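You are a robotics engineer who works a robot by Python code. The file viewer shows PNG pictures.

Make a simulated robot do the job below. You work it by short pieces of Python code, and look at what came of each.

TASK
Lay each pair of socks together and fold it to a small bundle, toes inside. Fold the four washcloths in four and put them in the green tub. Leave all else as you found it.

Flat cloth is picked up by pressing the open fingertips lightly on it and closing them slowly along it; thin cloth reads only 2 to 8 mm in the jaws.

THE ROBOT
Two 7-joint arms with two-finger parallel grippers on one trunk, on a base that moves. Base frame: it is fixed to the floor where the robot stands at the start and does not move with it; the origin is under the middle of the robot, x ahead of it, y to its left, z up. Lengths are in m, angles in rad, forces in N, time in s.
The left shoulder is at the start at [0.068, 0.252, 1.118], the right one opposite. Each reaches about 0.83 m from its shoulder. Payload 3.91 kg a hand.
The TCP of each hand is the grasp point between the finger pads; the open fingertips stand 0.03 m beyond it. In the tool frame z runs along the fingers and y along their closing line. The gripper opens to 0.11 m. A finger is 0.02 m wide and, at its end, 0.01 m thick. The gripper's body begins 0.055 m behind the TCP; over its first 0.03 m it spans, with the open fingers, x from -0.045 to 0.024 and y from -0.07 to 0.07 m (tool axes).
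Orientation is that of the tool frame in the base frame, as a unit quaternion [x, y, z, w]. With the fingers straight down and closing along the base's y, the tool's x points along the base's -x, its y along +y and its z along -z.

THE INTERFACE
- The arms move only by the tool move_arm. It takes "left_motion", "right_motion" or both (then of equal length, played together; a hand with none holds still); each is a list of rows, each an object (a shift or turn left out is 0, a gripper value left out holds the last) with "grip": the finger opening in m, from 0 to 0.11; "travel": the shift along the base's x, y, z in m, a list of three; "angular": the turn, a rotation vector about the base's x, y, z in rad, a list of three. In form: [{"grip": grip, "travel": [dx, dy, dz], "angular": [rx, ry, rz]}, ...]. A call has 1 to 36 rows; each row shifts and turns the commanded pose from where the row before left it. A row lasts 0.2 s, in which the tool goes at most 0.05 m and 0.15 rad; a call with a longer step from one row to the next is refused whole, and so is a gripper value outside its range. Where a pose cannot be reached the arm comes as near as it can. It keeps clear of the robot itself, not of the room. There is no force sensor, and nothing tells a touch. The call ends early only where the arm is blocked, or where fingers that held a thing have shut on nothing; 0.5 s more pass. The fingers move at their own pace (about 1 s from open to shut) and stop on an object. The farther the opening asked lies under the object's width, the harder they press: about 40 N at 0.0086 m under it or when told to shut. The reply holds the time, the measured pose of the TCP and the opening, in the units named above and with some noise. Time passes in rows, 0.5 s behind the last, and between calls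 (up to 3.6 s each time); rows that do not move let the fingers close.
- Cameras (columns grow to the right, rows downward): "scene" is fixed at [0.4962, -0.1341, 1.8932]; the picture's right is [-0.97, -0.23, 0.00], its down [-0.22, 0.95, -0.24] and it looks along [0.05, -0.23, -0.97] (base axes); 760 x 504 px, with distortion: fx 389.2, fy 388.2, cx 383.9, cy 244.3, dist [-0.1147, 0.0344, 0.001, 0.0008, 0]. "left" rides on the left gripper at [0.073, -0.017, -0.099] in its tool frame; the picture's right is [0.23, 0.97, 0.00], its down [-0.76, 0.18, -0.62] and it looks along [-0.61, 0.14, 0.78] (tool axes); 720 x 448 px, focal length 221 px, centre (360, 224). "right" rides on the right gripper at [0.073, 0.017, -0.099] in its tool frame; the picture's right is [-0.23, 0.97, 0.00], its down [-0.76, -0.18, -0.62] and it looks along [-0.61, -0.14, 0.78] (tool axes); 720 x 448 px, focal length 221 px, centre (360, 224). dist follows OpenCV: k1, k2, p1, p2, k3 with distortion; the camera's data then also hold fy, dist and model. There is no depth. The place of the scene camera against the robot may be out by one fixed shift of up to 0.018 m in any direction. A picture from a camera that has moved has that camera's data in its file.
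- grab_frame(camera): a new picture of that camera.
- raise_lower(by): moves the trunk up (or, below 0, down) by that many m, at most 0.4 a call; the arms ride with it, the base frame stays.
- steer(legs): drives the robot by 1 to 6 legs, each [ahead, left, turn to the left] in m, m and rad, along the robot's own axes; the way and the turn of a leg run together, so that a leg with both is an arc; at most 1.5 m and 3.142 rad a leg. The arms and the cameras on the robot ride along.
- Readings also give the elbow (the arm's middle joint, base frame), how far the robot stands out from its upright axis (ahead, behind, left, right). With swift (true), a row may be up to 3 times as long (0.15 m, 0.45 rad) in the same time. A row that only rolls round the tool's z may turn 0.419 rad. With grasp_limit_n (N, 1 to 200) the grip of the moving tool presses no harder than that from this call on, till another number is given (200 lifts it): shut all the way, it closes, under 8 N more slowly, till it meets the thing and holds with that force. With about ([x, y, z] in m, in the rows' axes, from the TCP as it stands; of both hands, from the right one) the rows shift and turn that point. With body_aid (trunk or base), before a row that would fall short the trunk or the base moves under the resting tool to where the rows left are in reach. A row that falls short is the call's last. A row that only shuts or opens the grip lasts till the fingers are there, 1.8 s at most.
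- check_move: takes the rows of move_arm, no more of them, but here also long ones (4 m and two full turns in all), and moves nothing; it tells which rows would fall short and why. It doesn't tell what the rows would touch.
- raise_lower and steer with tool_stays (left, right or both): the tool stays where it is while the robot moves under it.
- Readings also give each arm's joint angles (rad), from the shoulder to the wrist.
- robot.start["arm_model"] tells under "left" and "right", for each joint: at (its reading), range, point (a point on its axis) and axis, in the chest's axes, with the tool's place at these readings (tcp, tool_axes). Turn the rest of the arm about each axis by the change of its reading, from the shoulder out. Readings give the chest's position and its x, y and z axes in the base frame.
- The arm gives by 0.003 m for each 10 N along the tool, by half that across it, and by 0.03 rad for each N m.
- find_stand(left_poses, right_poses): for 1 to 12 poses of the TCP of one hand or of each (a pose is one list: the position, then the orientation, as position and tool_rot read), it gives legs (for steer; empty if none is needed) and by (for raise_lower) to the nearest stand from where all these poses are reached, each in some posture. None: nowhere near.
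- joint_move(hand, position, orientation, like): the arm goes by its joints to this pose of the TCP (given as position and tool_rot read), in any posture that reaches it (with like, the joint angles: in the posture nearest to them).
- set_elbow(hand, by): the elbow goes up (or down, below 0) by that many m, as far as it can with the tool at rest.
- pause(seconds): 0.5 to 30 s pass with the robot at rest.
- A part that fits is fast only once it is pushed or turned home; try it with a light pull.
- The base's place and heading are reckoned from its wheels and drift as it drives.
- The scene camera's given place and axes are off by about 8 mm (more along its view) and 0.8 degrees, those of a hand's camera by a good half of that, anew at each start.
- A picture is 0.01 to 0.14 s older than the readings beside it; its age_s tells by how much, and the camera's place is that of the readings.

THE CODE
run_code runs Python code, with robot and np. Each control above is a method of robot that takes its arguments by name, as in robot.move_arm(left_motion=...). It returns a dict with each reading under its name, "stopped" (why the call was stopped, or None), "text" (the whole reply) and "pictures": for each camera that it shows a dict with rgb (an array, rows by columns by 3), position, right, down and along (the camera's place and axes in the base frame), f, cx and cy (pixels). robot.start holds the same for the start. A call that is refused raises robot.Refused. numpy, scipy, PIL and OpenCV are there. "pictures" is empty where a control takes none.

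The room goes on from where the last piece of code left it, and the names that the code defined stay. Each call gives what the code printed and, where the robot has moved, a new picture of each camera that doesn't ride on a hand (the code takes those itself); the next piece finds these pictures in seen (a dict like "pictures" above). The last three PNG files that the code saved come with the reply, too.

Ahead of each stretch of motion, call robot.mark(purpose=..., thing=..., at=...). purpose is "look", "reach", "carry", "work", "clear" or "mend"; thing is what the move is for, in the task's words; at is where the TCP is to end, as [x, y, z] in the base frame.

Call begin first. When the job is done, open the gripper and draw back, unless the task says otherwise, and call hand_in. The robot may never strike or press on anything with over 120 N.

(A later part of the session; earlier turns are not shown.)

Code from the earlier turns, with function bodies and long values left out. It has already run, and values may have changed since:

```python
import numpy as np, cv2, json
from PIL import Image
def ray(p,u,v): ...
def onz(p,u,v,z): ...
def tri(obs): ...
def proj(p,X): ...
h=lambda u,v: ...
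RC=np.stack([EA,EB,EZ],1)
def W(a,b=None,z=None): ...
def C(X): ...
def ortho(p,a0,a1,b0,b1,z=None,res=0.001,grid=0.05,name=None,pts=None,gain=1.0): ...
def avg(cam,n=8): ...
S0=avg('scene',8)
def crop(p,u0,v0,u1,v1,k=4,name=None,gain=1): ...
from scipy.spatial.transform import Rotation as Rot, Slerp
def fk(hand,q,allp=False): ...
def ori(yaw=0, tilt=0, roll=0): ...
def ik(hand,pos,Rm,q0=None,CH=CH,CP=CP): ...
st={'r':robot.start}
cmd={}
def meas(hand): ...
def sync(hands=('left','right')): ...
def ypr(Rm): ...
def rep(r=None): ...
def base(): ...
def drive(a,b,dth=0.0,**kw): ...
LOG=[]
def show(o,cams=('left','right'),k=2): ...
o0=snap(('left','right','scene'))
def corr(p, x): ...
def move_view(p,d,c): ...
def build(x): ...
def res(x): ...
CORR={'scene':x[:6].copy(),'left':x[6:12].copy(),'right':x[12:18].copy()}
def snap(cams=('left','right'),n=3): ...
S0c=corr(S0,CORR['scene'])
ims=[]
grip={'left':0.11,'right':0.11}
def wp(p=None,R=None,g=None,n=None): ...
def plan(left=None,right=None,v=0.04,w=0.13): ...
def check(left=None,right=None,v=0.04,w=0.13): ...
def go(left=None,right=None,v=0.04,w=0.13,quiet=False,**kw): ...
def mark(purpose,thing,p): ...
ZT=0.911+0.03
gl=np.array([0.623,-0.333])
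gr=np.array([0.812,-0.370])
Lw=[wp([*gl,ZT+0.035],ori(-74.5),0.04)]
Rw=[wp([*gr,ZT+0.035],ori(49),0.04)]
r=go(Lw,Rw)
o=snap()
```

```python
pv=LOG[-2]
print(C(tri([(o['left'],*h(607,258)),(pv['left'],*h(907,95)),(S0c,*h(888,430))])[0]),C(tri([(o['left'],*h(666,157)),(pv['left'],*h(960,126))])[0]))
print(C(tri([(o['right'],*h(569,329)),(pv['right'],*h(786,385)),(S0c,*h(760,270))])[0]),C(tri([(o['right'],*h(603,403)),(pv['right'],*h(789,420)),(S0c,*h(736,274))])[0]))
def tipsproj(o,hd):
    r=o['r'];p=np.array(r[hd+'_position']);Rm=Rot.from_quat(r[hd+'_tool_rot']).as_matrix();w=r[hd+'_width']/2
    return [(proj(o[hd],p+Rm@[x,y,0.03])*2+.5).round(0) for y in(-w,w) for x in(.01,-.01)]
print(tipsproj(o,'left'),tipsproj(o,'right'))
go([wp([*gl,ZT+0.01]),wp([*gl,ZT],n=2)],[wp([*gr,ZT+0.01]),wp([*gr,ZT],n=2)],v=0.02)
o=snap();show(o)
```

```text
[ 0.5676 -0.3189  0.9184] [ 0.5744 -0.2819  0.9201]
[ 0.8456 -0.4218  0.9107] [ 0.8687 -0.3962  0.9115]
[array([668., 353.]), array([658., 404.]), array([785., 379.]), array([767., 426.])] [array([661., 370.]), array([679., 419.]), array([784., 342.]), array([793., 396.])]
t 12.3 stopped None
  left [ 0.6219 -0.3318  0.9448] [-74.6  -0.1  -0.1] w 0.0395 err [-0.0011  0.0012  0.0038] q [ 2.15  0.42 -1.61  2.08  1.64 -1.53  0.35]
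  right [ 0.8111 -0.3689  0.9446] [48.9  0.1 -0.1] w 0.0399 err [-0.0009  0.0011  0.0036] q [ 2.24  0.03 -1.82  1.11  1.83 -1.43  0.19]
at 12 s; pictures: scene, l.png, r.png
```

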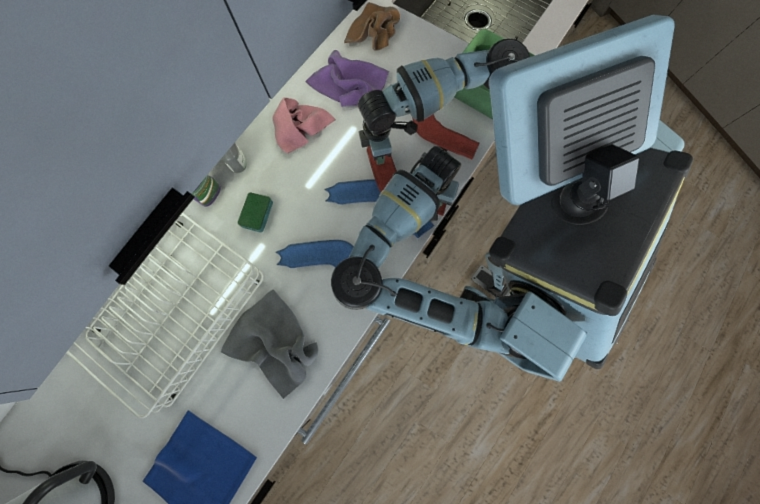

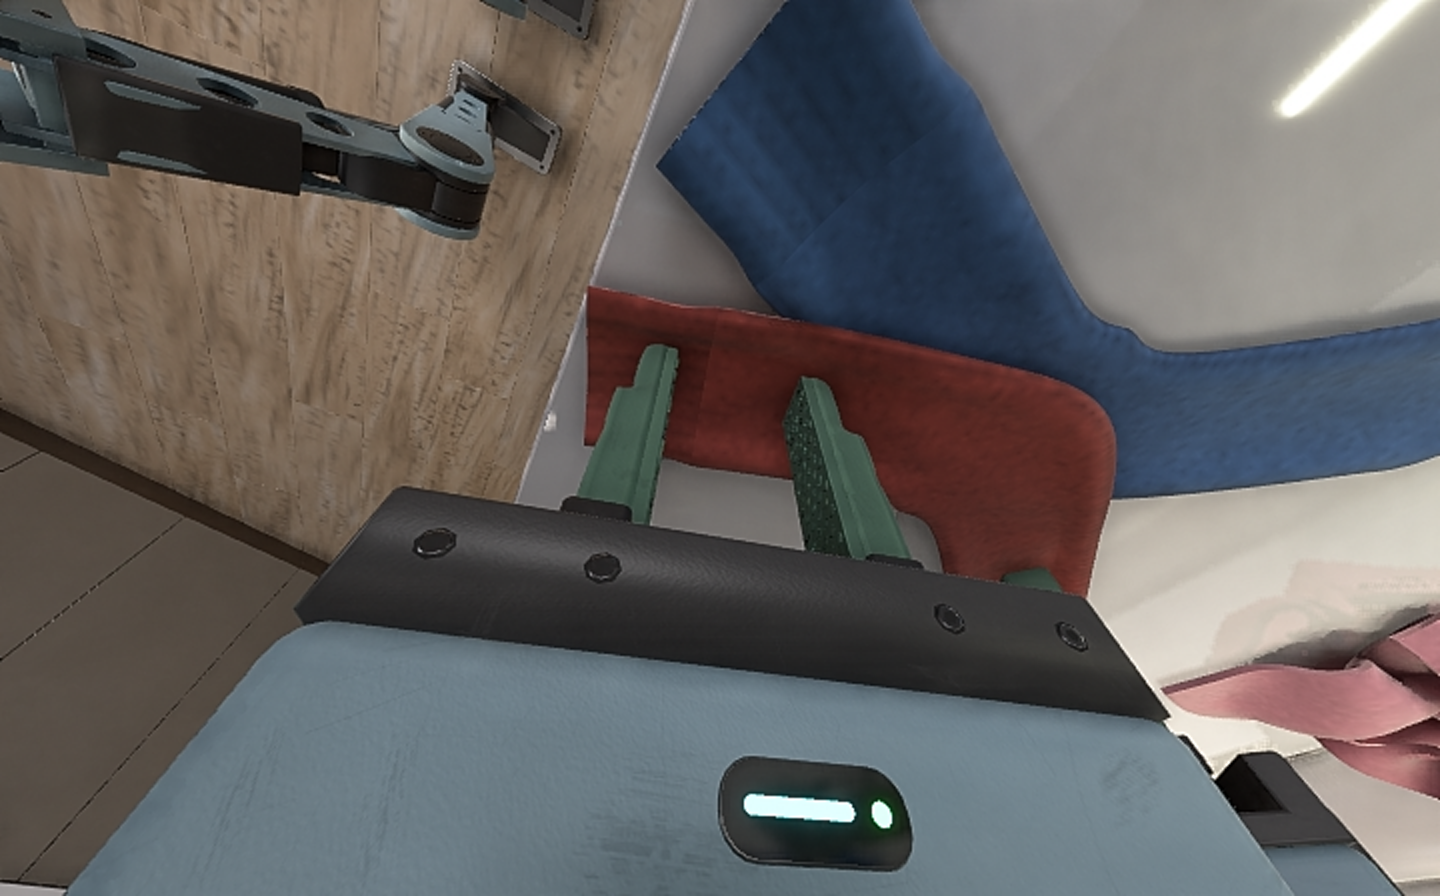

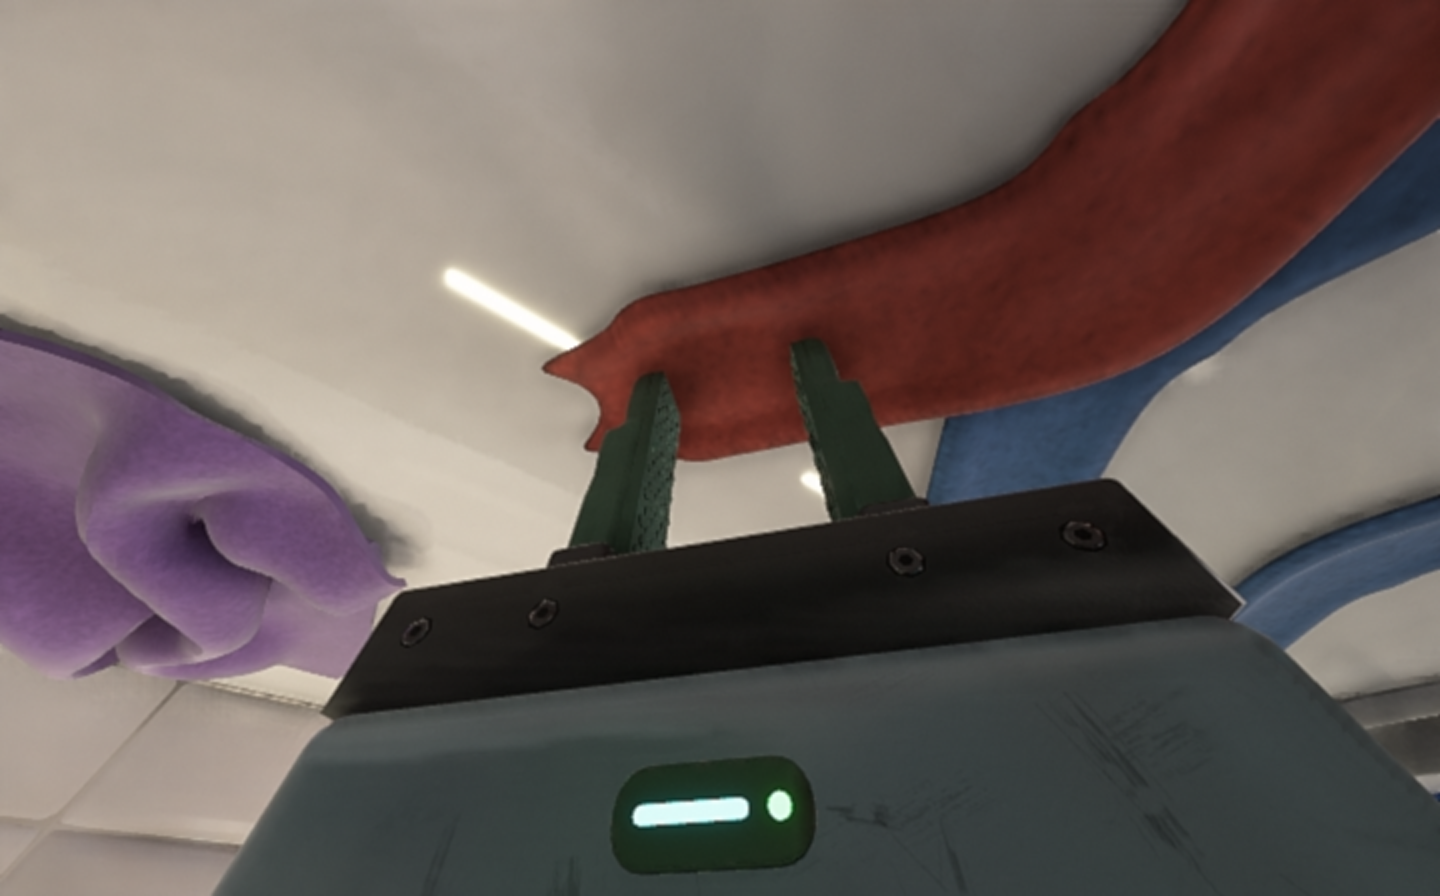

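```python
go([wp([*gl,ZT+0.001],g=0.0,n=8),wp(n=2)],[wp([*gr,ZT+0.001],g=0.0,n=8),wp(n=2)])
o=snap();show(o)
```

```text
t 16.1 stopped None
  left [ 0.6233 -0.3319  0.9452] [-74.4   0.2   0.2] w 0.0036 err [0.0003 0.0011 0.0032] q [ 2.15  0.43 -1.61  2.08  1.64 -1.53  0.36]
  right [ 0.8101 -0.3687  0.9448] [48.8  0.3  0.1] w 0.0029 err [-0.0019  0.0013  0.0028] q [ 2.24  0.04 -1.81  1.12  1.83 -1.43  0.19]
at 19 s; pictures: scene, l.png, r.png
```

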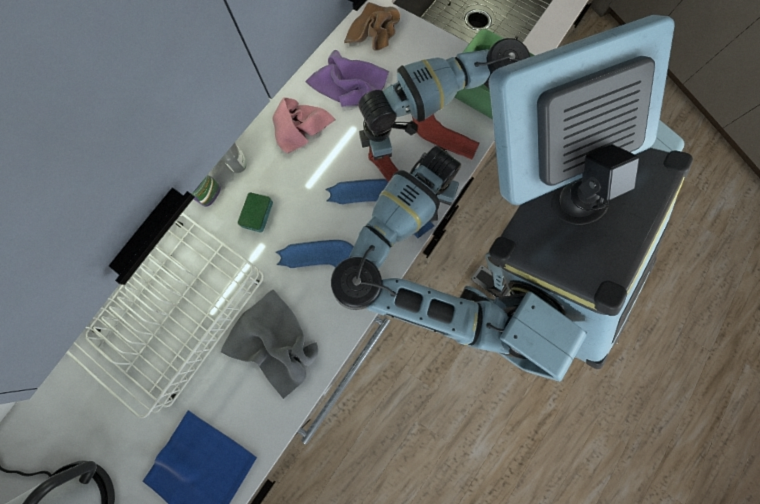

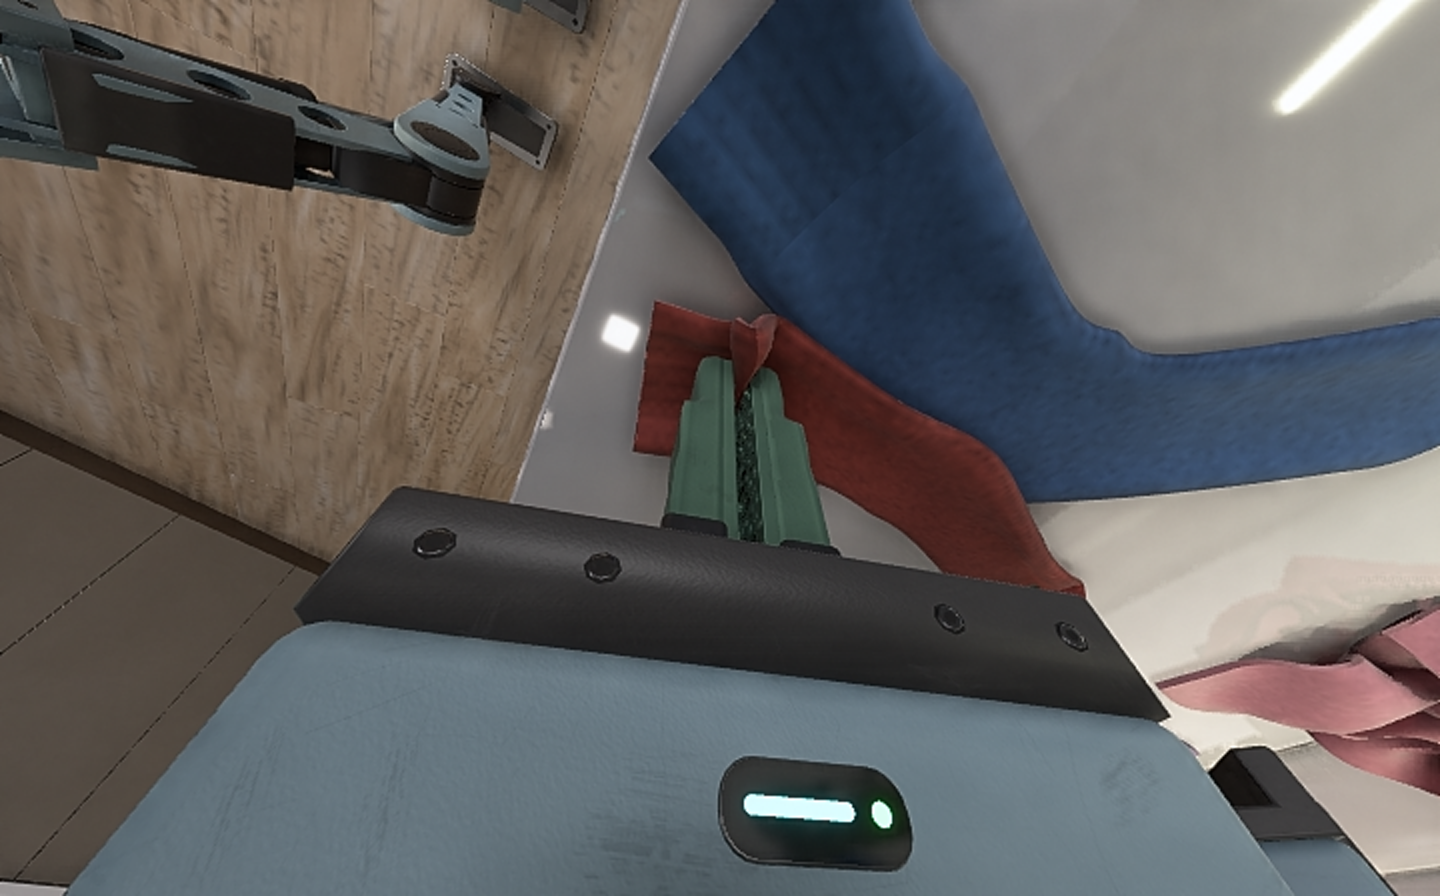

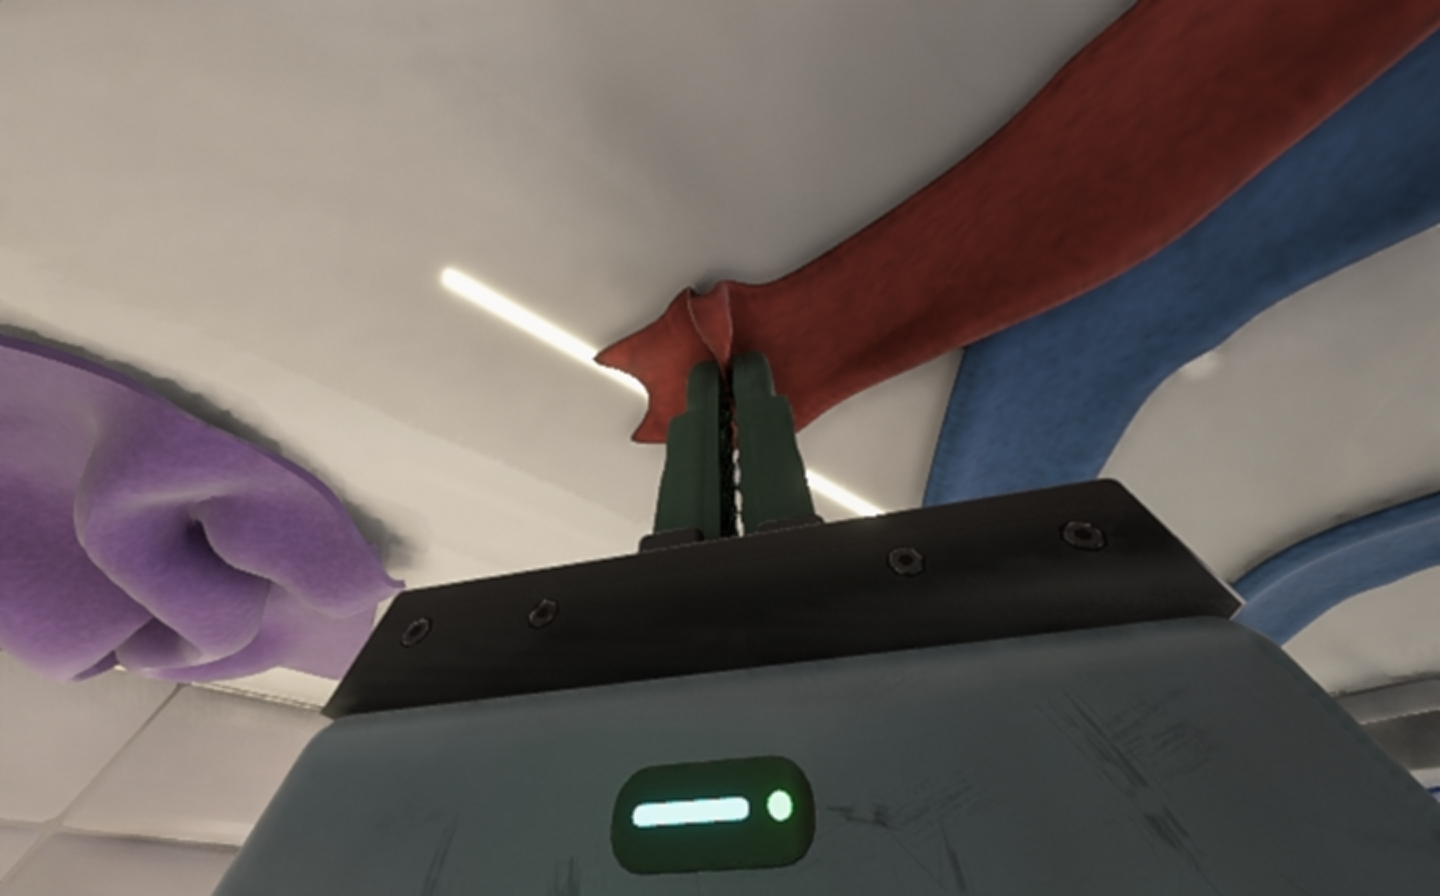

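```python
tl=np.array([0.658,-0.5285]);tr=np.array([0.8166,-0.584])
mark('carry','red sock',[*tl,0.955])
gl2=gl+0.013*np.array([np.cos(.27),np.sin(.27)]);gr2=gr-0.013*np.array([np.cos(.715),-np.sin(.715)])
def lerp(a,b,t):return np.array(a)*(1-t)+np.array(b)*t
Lw=[wp([*gl2,0.985],n=3),wp([*lerp(gl2,tl,.2),1.01],ori(-76)),wp([*lerp(gl2,tl,.75),1.01],ori(-81)),wp([*lerp(gl2,tl,.93),0.99],ori(-83))]
Rw=[wp([*gr2,0.985],n=3),wp([*lerp(gr2,tr,.2),1.01],ori(47)),wp([*lerp(gr2,tr,.75),1.01],ori(43)),wp([*lerp(gr2,tr,.93),0.99],ori(41))]
check(Lw+[wp([*tl,0.955])],Rw+[wp([*tr,0.955])],v=0.03)
go(Lw,Rw,v=0.03)
o=snap();show(o)
```

```text
14 rows: every row is in reach
t 23.0 stopped None
  left [ 0.6556 -0.5135  0.9905] [-83.2  -0.    0.2] w 0.0036 err [-0.0009  0.0011  0.0005] q [ 2.22 -0.13 -1.56  1.44  1.72 -1.59  0.12]
  right [ 0.8149 -0.568   0.9898] [41.4 -0.   0. ] w 0.0029 err [-0.0007  0.0004 -0.0002] q [ 2.35  0.53 -1.83  1.44  1.82 -1.49  0.14]
at 23 s; pictures: scene, l.png, r.png
```

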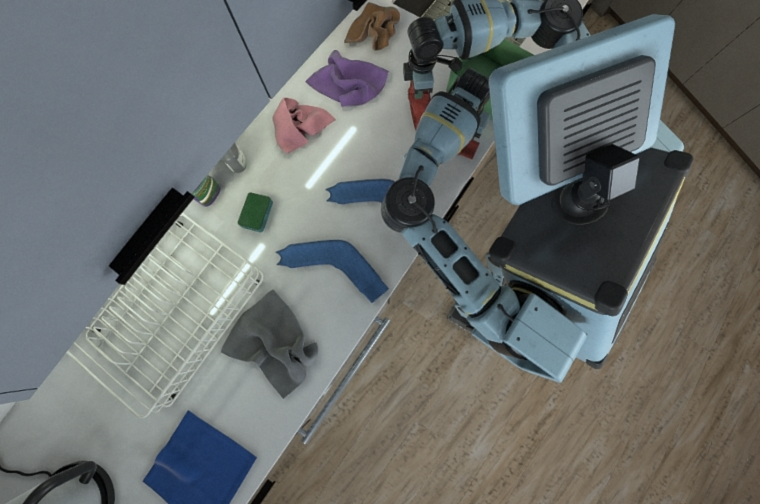

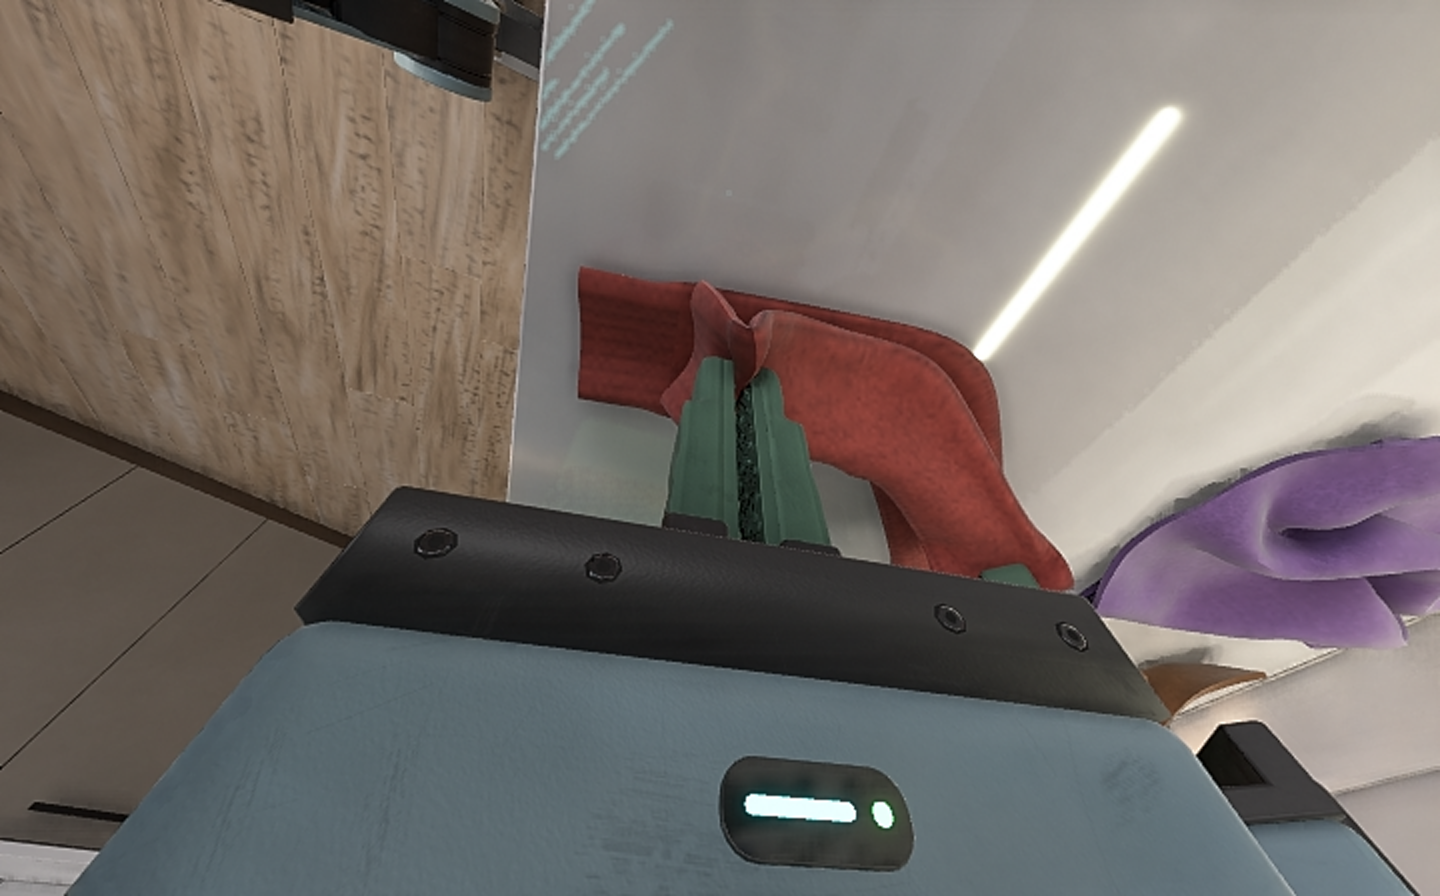

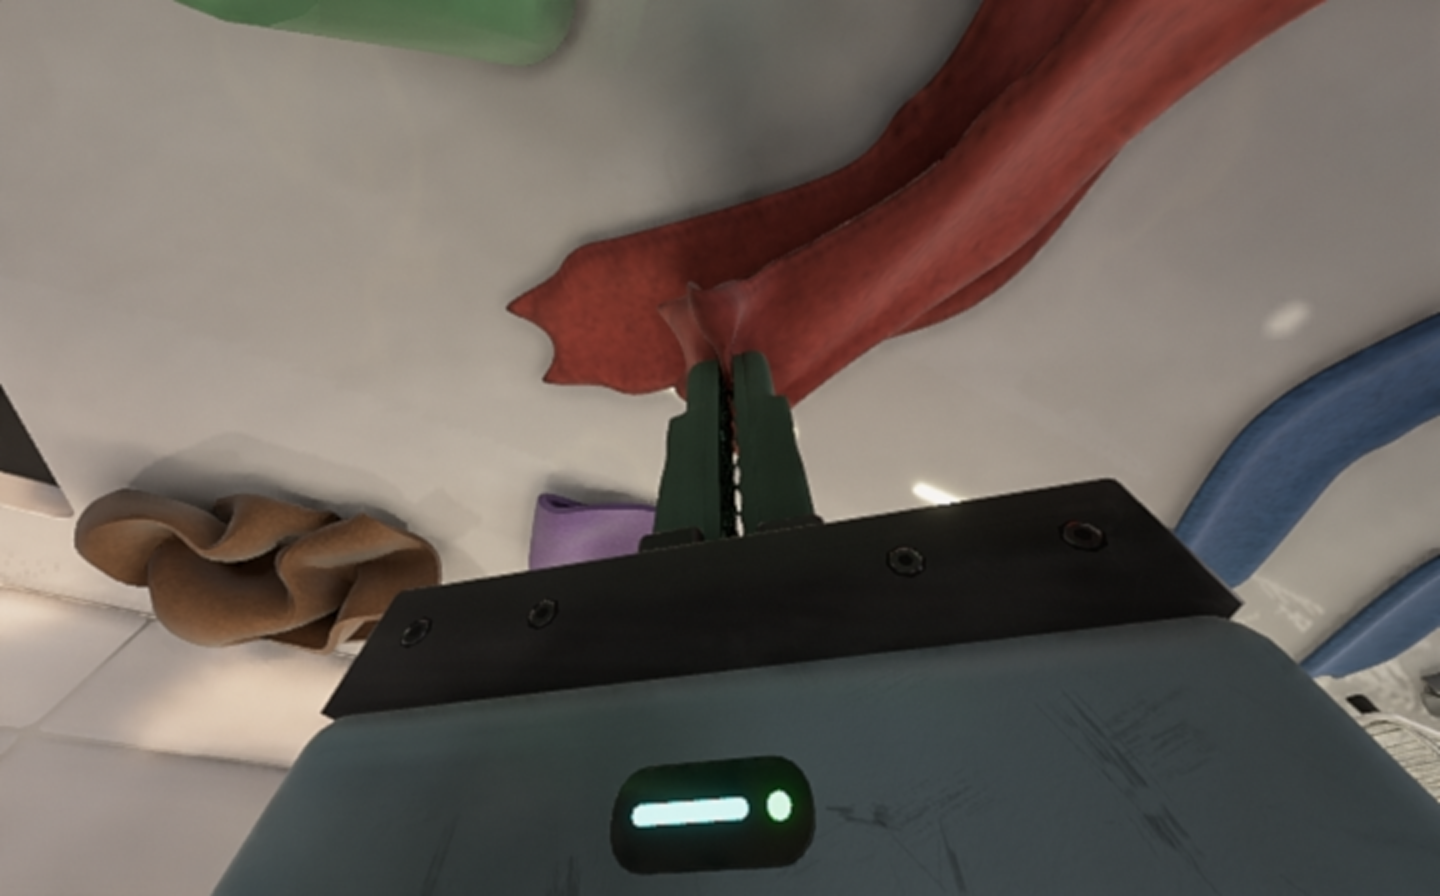

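```python
ul=np.array([np.cos(.122),np.sin(.122)]);ur=np.array([np.cos(.873),-np.sin(.873)])
go([wp([*(tl-0.016*ul),0.978],n=2),wp([*(tl-0.008*ul),0.966],n=2),wp([*tl,0.953],n=2)],
   [wp([*(tr+0.016*ur),0.978],n=2),wp([*(tr+0.008*ur),0.966],n=2),wp([*tr,0.953],n=2)])
o=snap();show(o)
```

```text
t 24.9 stopped None
  left [ 0.6568 -0.527   0.9538] [-83.2  -0.    0. ] w 0.0036 err [-0.0012  0.0015  0.0008] q [ 2.16 -0.17 -1.6   1.39  1.67 -1.54  0.12]
  right [ 0.8156 -0.583   0.9533] [40.9 -0.   0. ] w 0.0029 err [-0.001   0.001   0.0003] q [ 2.3   0.57 -1.87  1.46  1.79 -1.43  0.13]
at 25 s; pictures: scene, l.png, r.png
```

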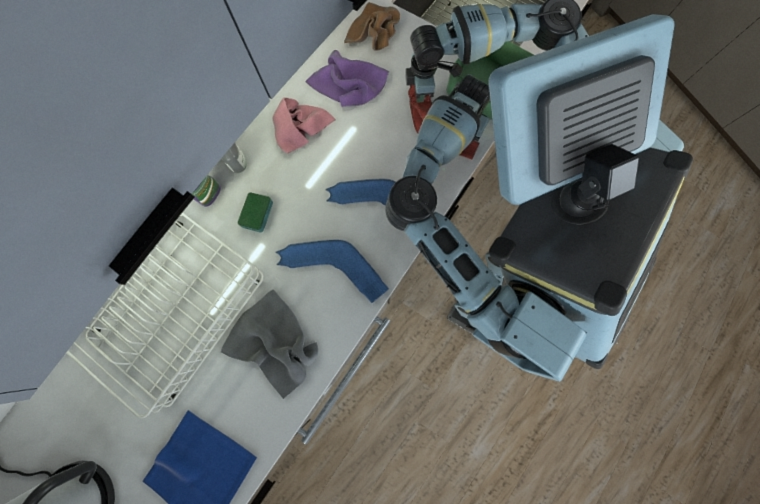

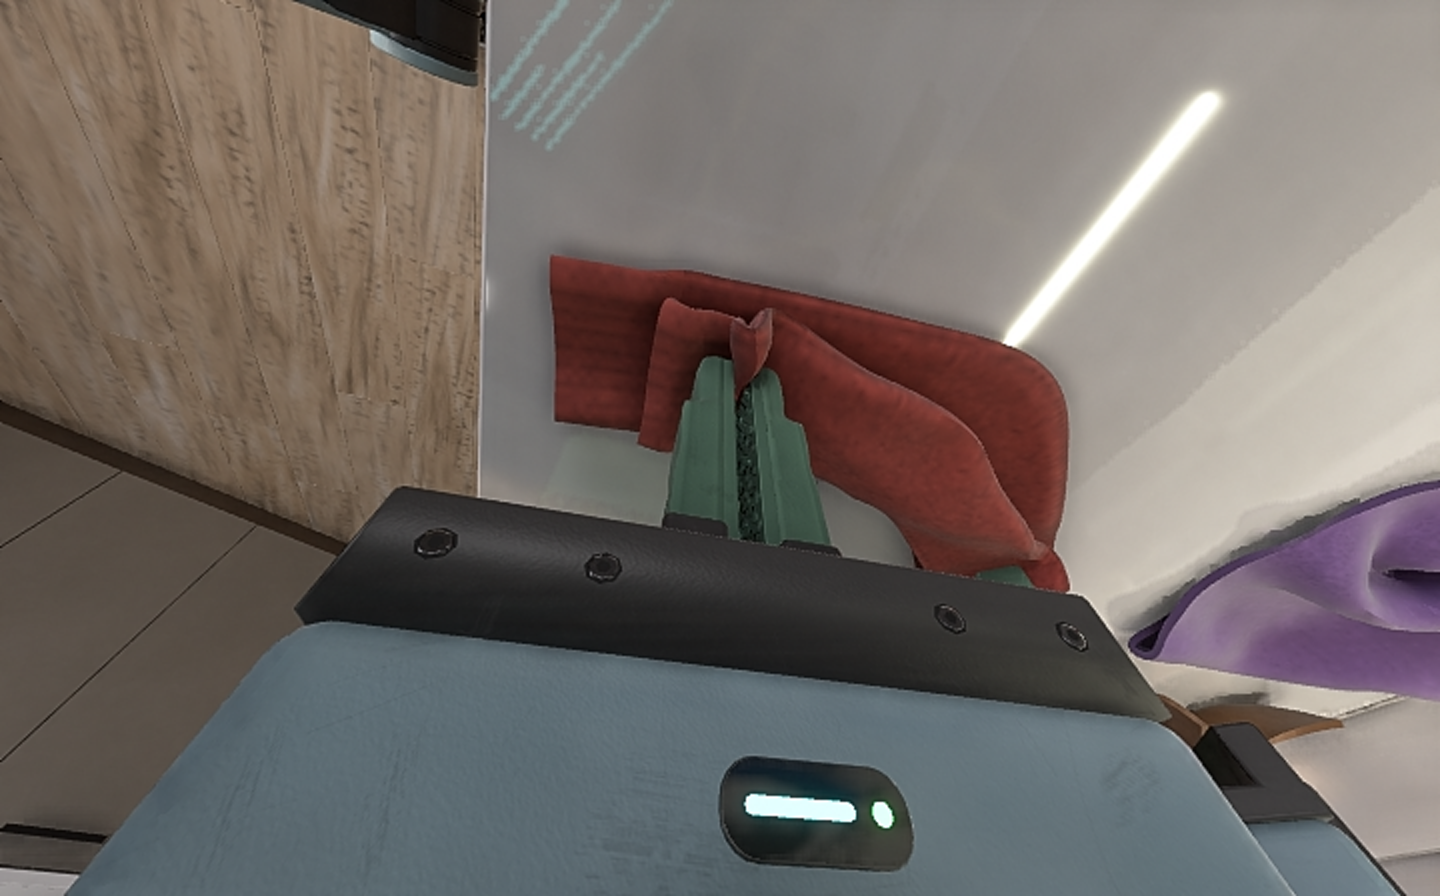

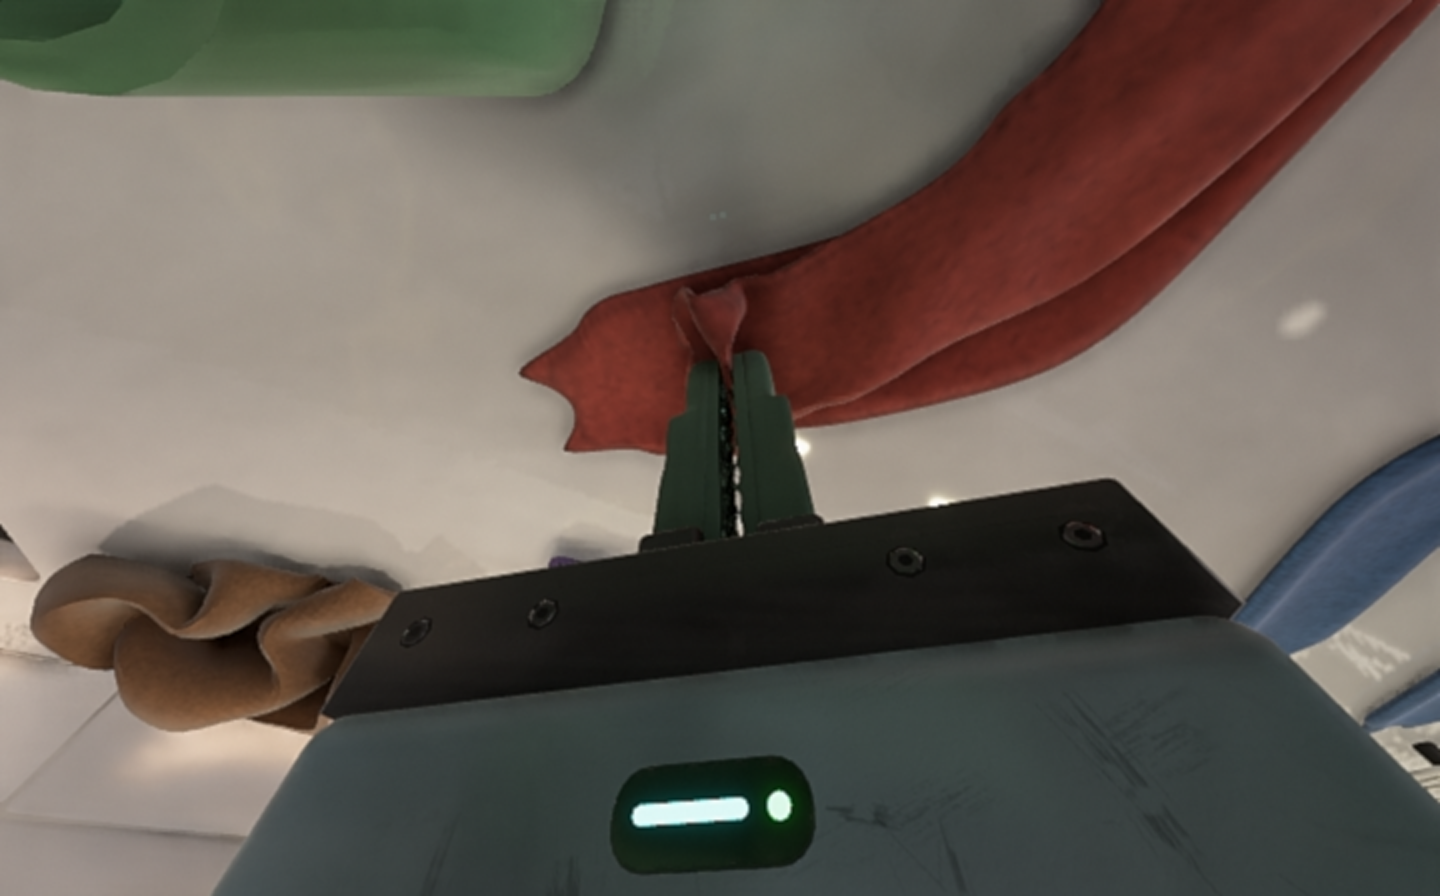

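```python
a=ortho(o['left'],0.56,0.90,-0.68,-0.44,res=0.0004,grid=0.05,z=0.920,gain=1.4);b=ortho(o['right'],0.56,0.90,-0.68,-0.44,res=0.0004,grid=0.05,z=0.920,gain=1.4)
Image.fromarray(np.hstack([a,b])).save('o.png')
crop(o['right'],240,100,480,260,6,'a.png',1.6);
```

```text
at 25 s; pictures: o.png, a.png
```

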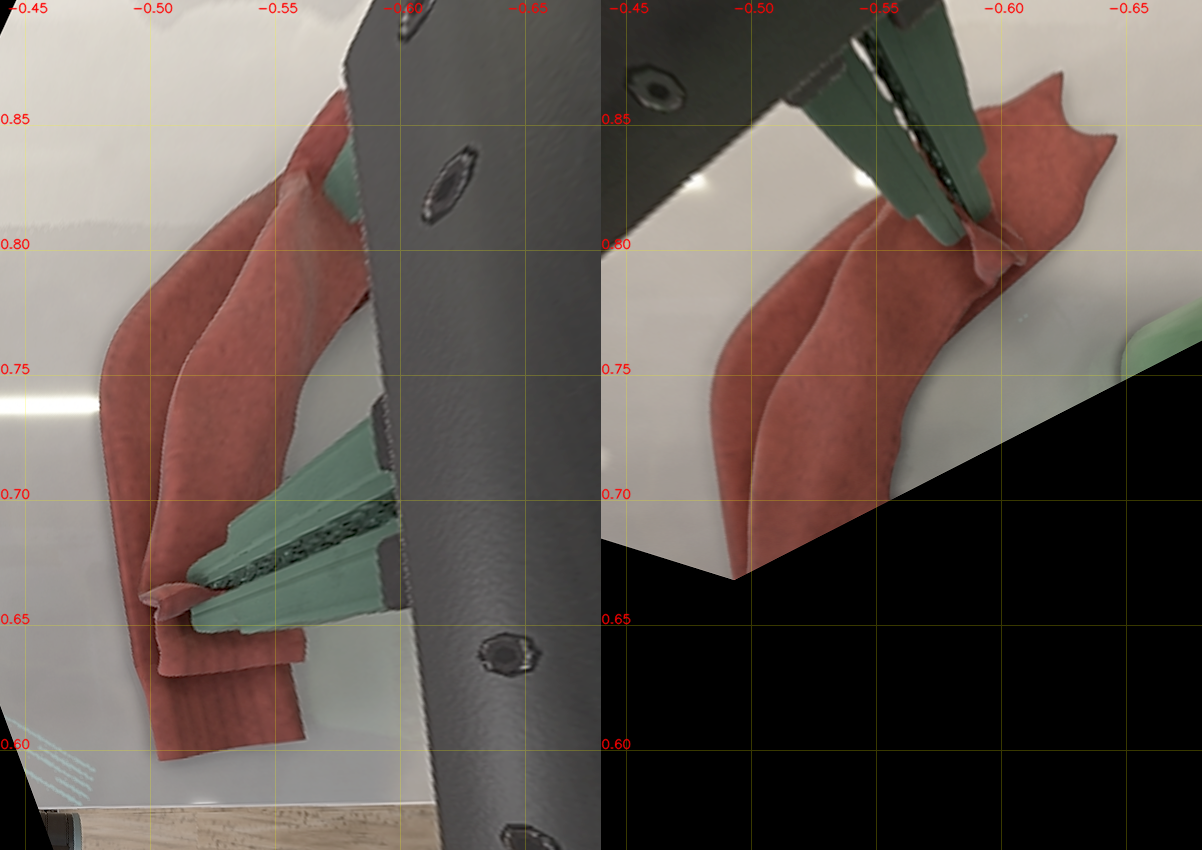

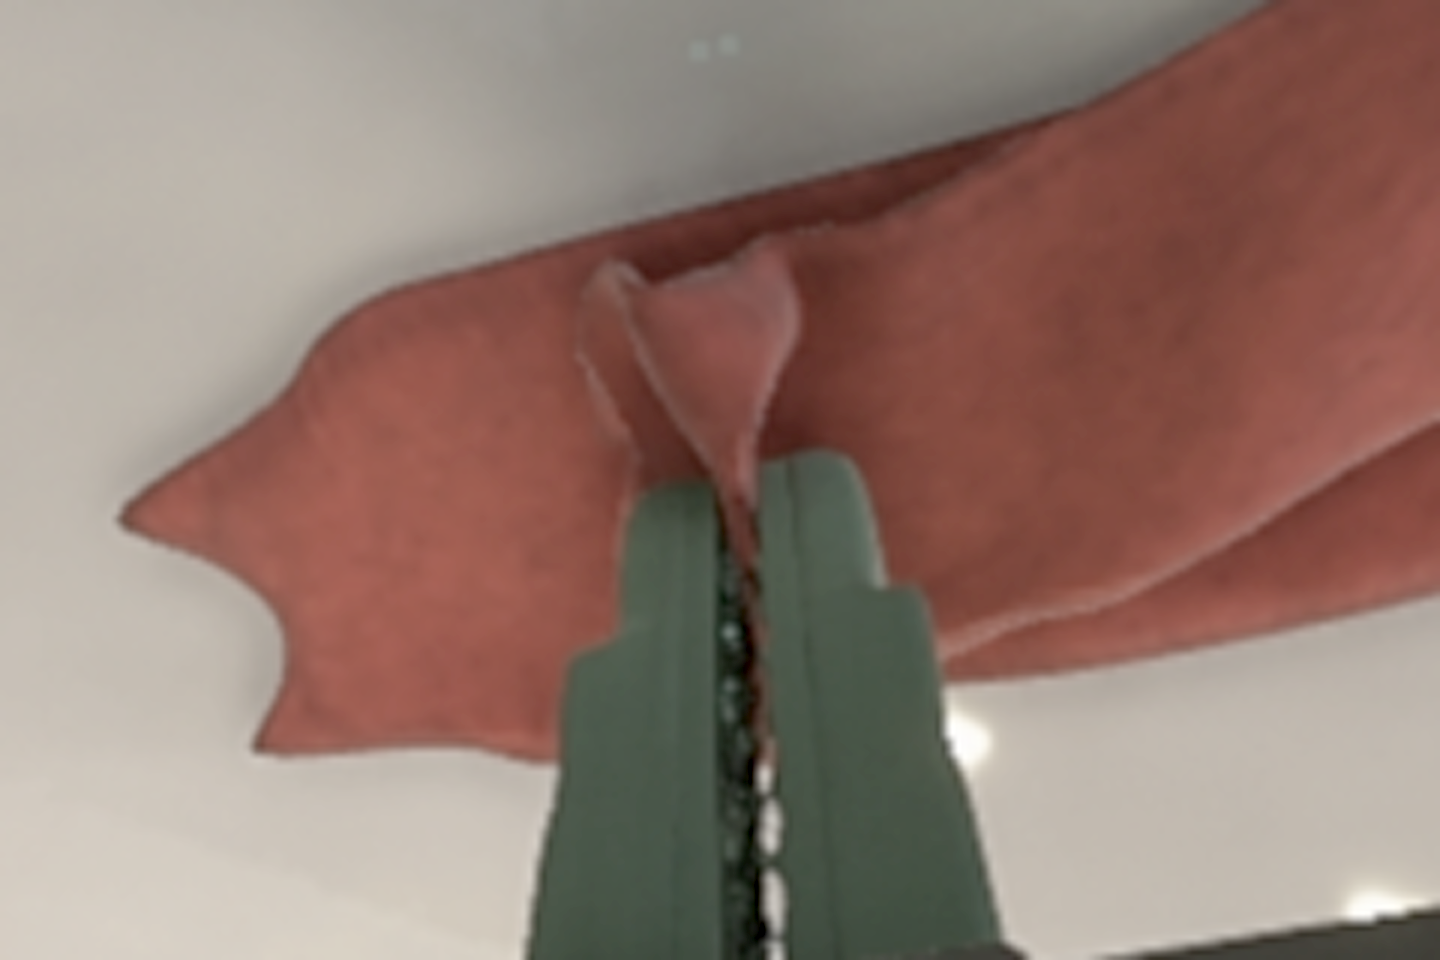

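```python
mark('mend','red sock',[*tr,0.953])
nl=np.array([-ur[1],ur[0]])
go(right=[wp([*(tr-0.003*ur),0.98],n=2),wp([*(tr+0.005*ur+0.004*nl),1.003],n=2),wp([*(tr+0.024*ur+0.004*nl),0.998],n=2),wp([*(tr+0.024*ur+0.004*nl),0.983],n=2),wp([*(tr+0.012*ur+0.003*nl),0.968],n=2),wp([*(tr+0.002*nl),0.953],n=2)])
o=snap();show(o)
```

```text
t 27.7 stopped None
  left [ 0.6572 -0.527   0.9539] [-83.2  -0.    0. ] w 0.0036 err [-0.0008  0.0015  0.0009] q [ 2.16 -0.17 -1.6   1.39  1.67 -1.54  0.11]
  right [ 0.8176 -0.5822  0.9527] [40.9 -0.  -0.1] w 0.0029 err [-0.0005  0.0005 -0.0003] q [ 2.3   0.56 -1.86  1.45  1.79 -1.43  0.13]
at 28 s; pictures: scene, l.png, r.png
```

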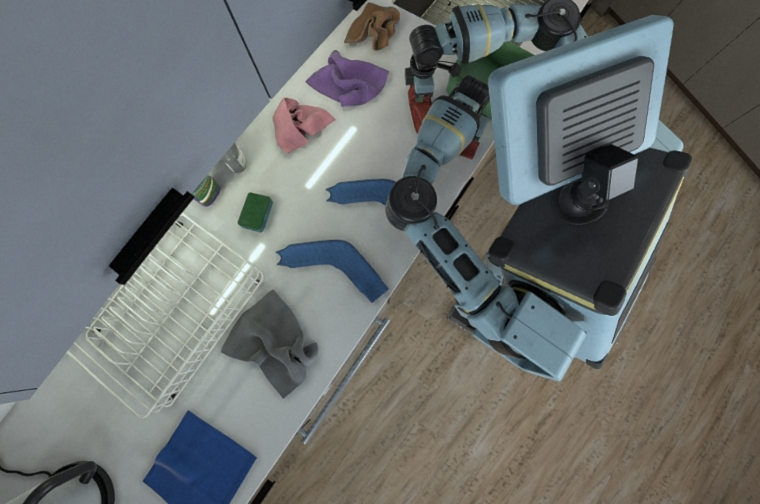

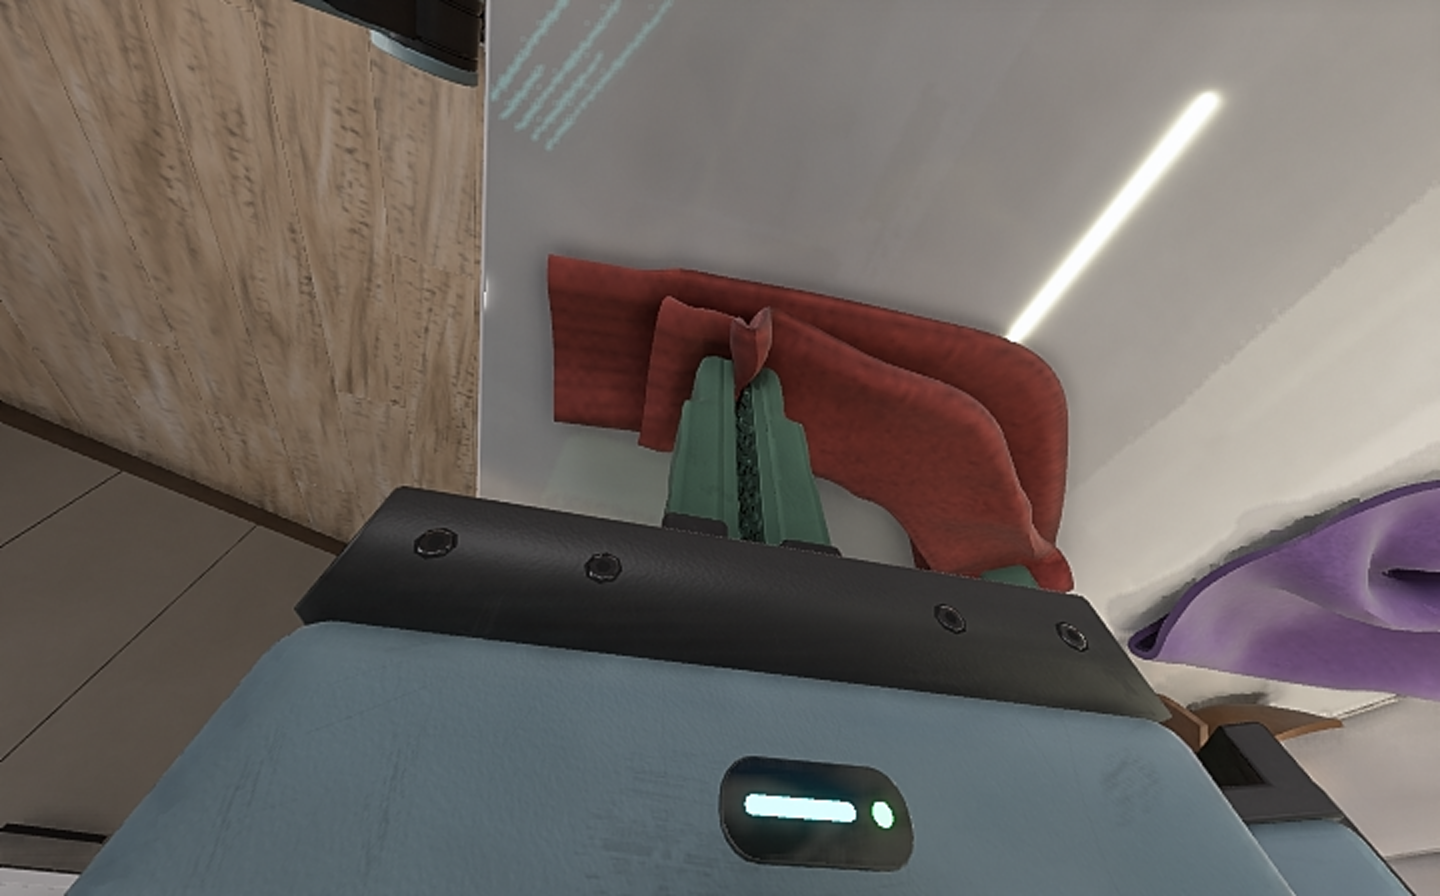

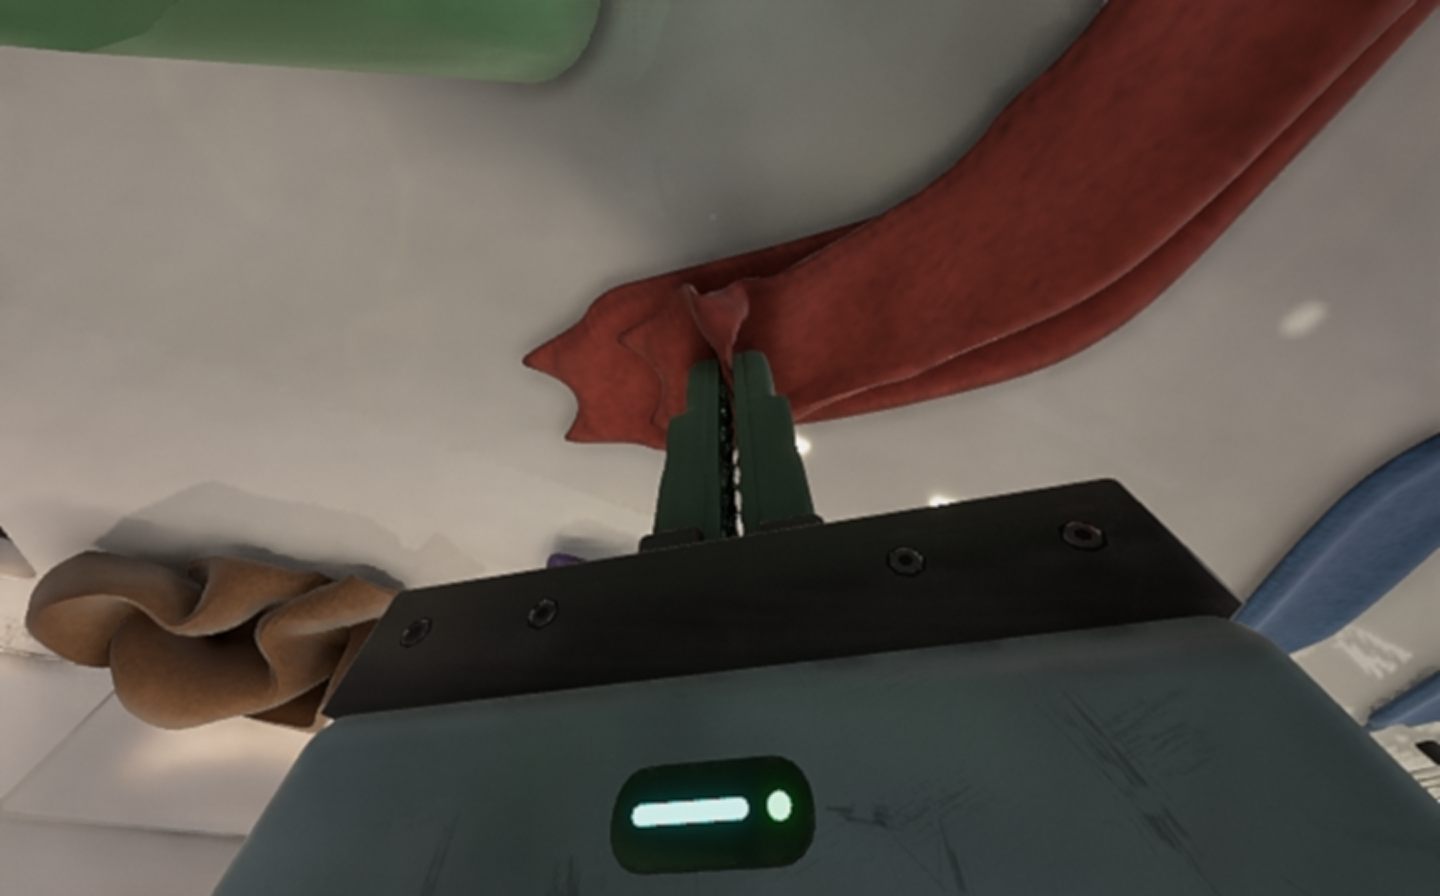

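```python
mark('clear','red sock',[*tl,1.03])
tr2=cmd['right'][0][:2]
go([wp([*(tl-0.015*ul),0.951],g=0.04,n=4),wp([*(tl-0.017*ul),0.98],g=0.045,n=2),wp([0.635,-0.50,1.04],ori(-75))],
   [wp([*(tr2+0.015*ur),0.951],g=0.04,n=4),wp([*(tr2+0.017*ur),0.98],g=0.045,n=2),wp([0.83,-0.59,1.03])])
o=snap();show(o)
a=ortho(o['left'],0.56,0.90,-0.68,-0.44,res=0.0004,grid=0.05,z=0.920,gain=1.4);b=ortho(o['right'],0.56,0.90,-0.68,-0.44,res=0.0004,grid=0.05,z=0.920,gain=1.4)
Image.fromarray(np.hstack([a,b])).save('o.png')
```

```text
t 29.9 stopped None
  left [ 0.6344 -0.4989  1.0409] [-75.2  -0.    0. ] w 0.0458 err [-0.0006  0.0011  0.0009] q [ 2.31 -0.09 -1.48  1.52  1.81 -1.65  0.32]
  right [ 0.8292 -0.5893  1.0298] [41.  -0.1  0. ] w 0.045 err [-0.0008  0.0007 -0.0002] q [ 2.41  0.53 -1.83  1.34  1.88 -1.56  0.05]
at 30 s; pictures: scene, l.png, r.png, o.png
```

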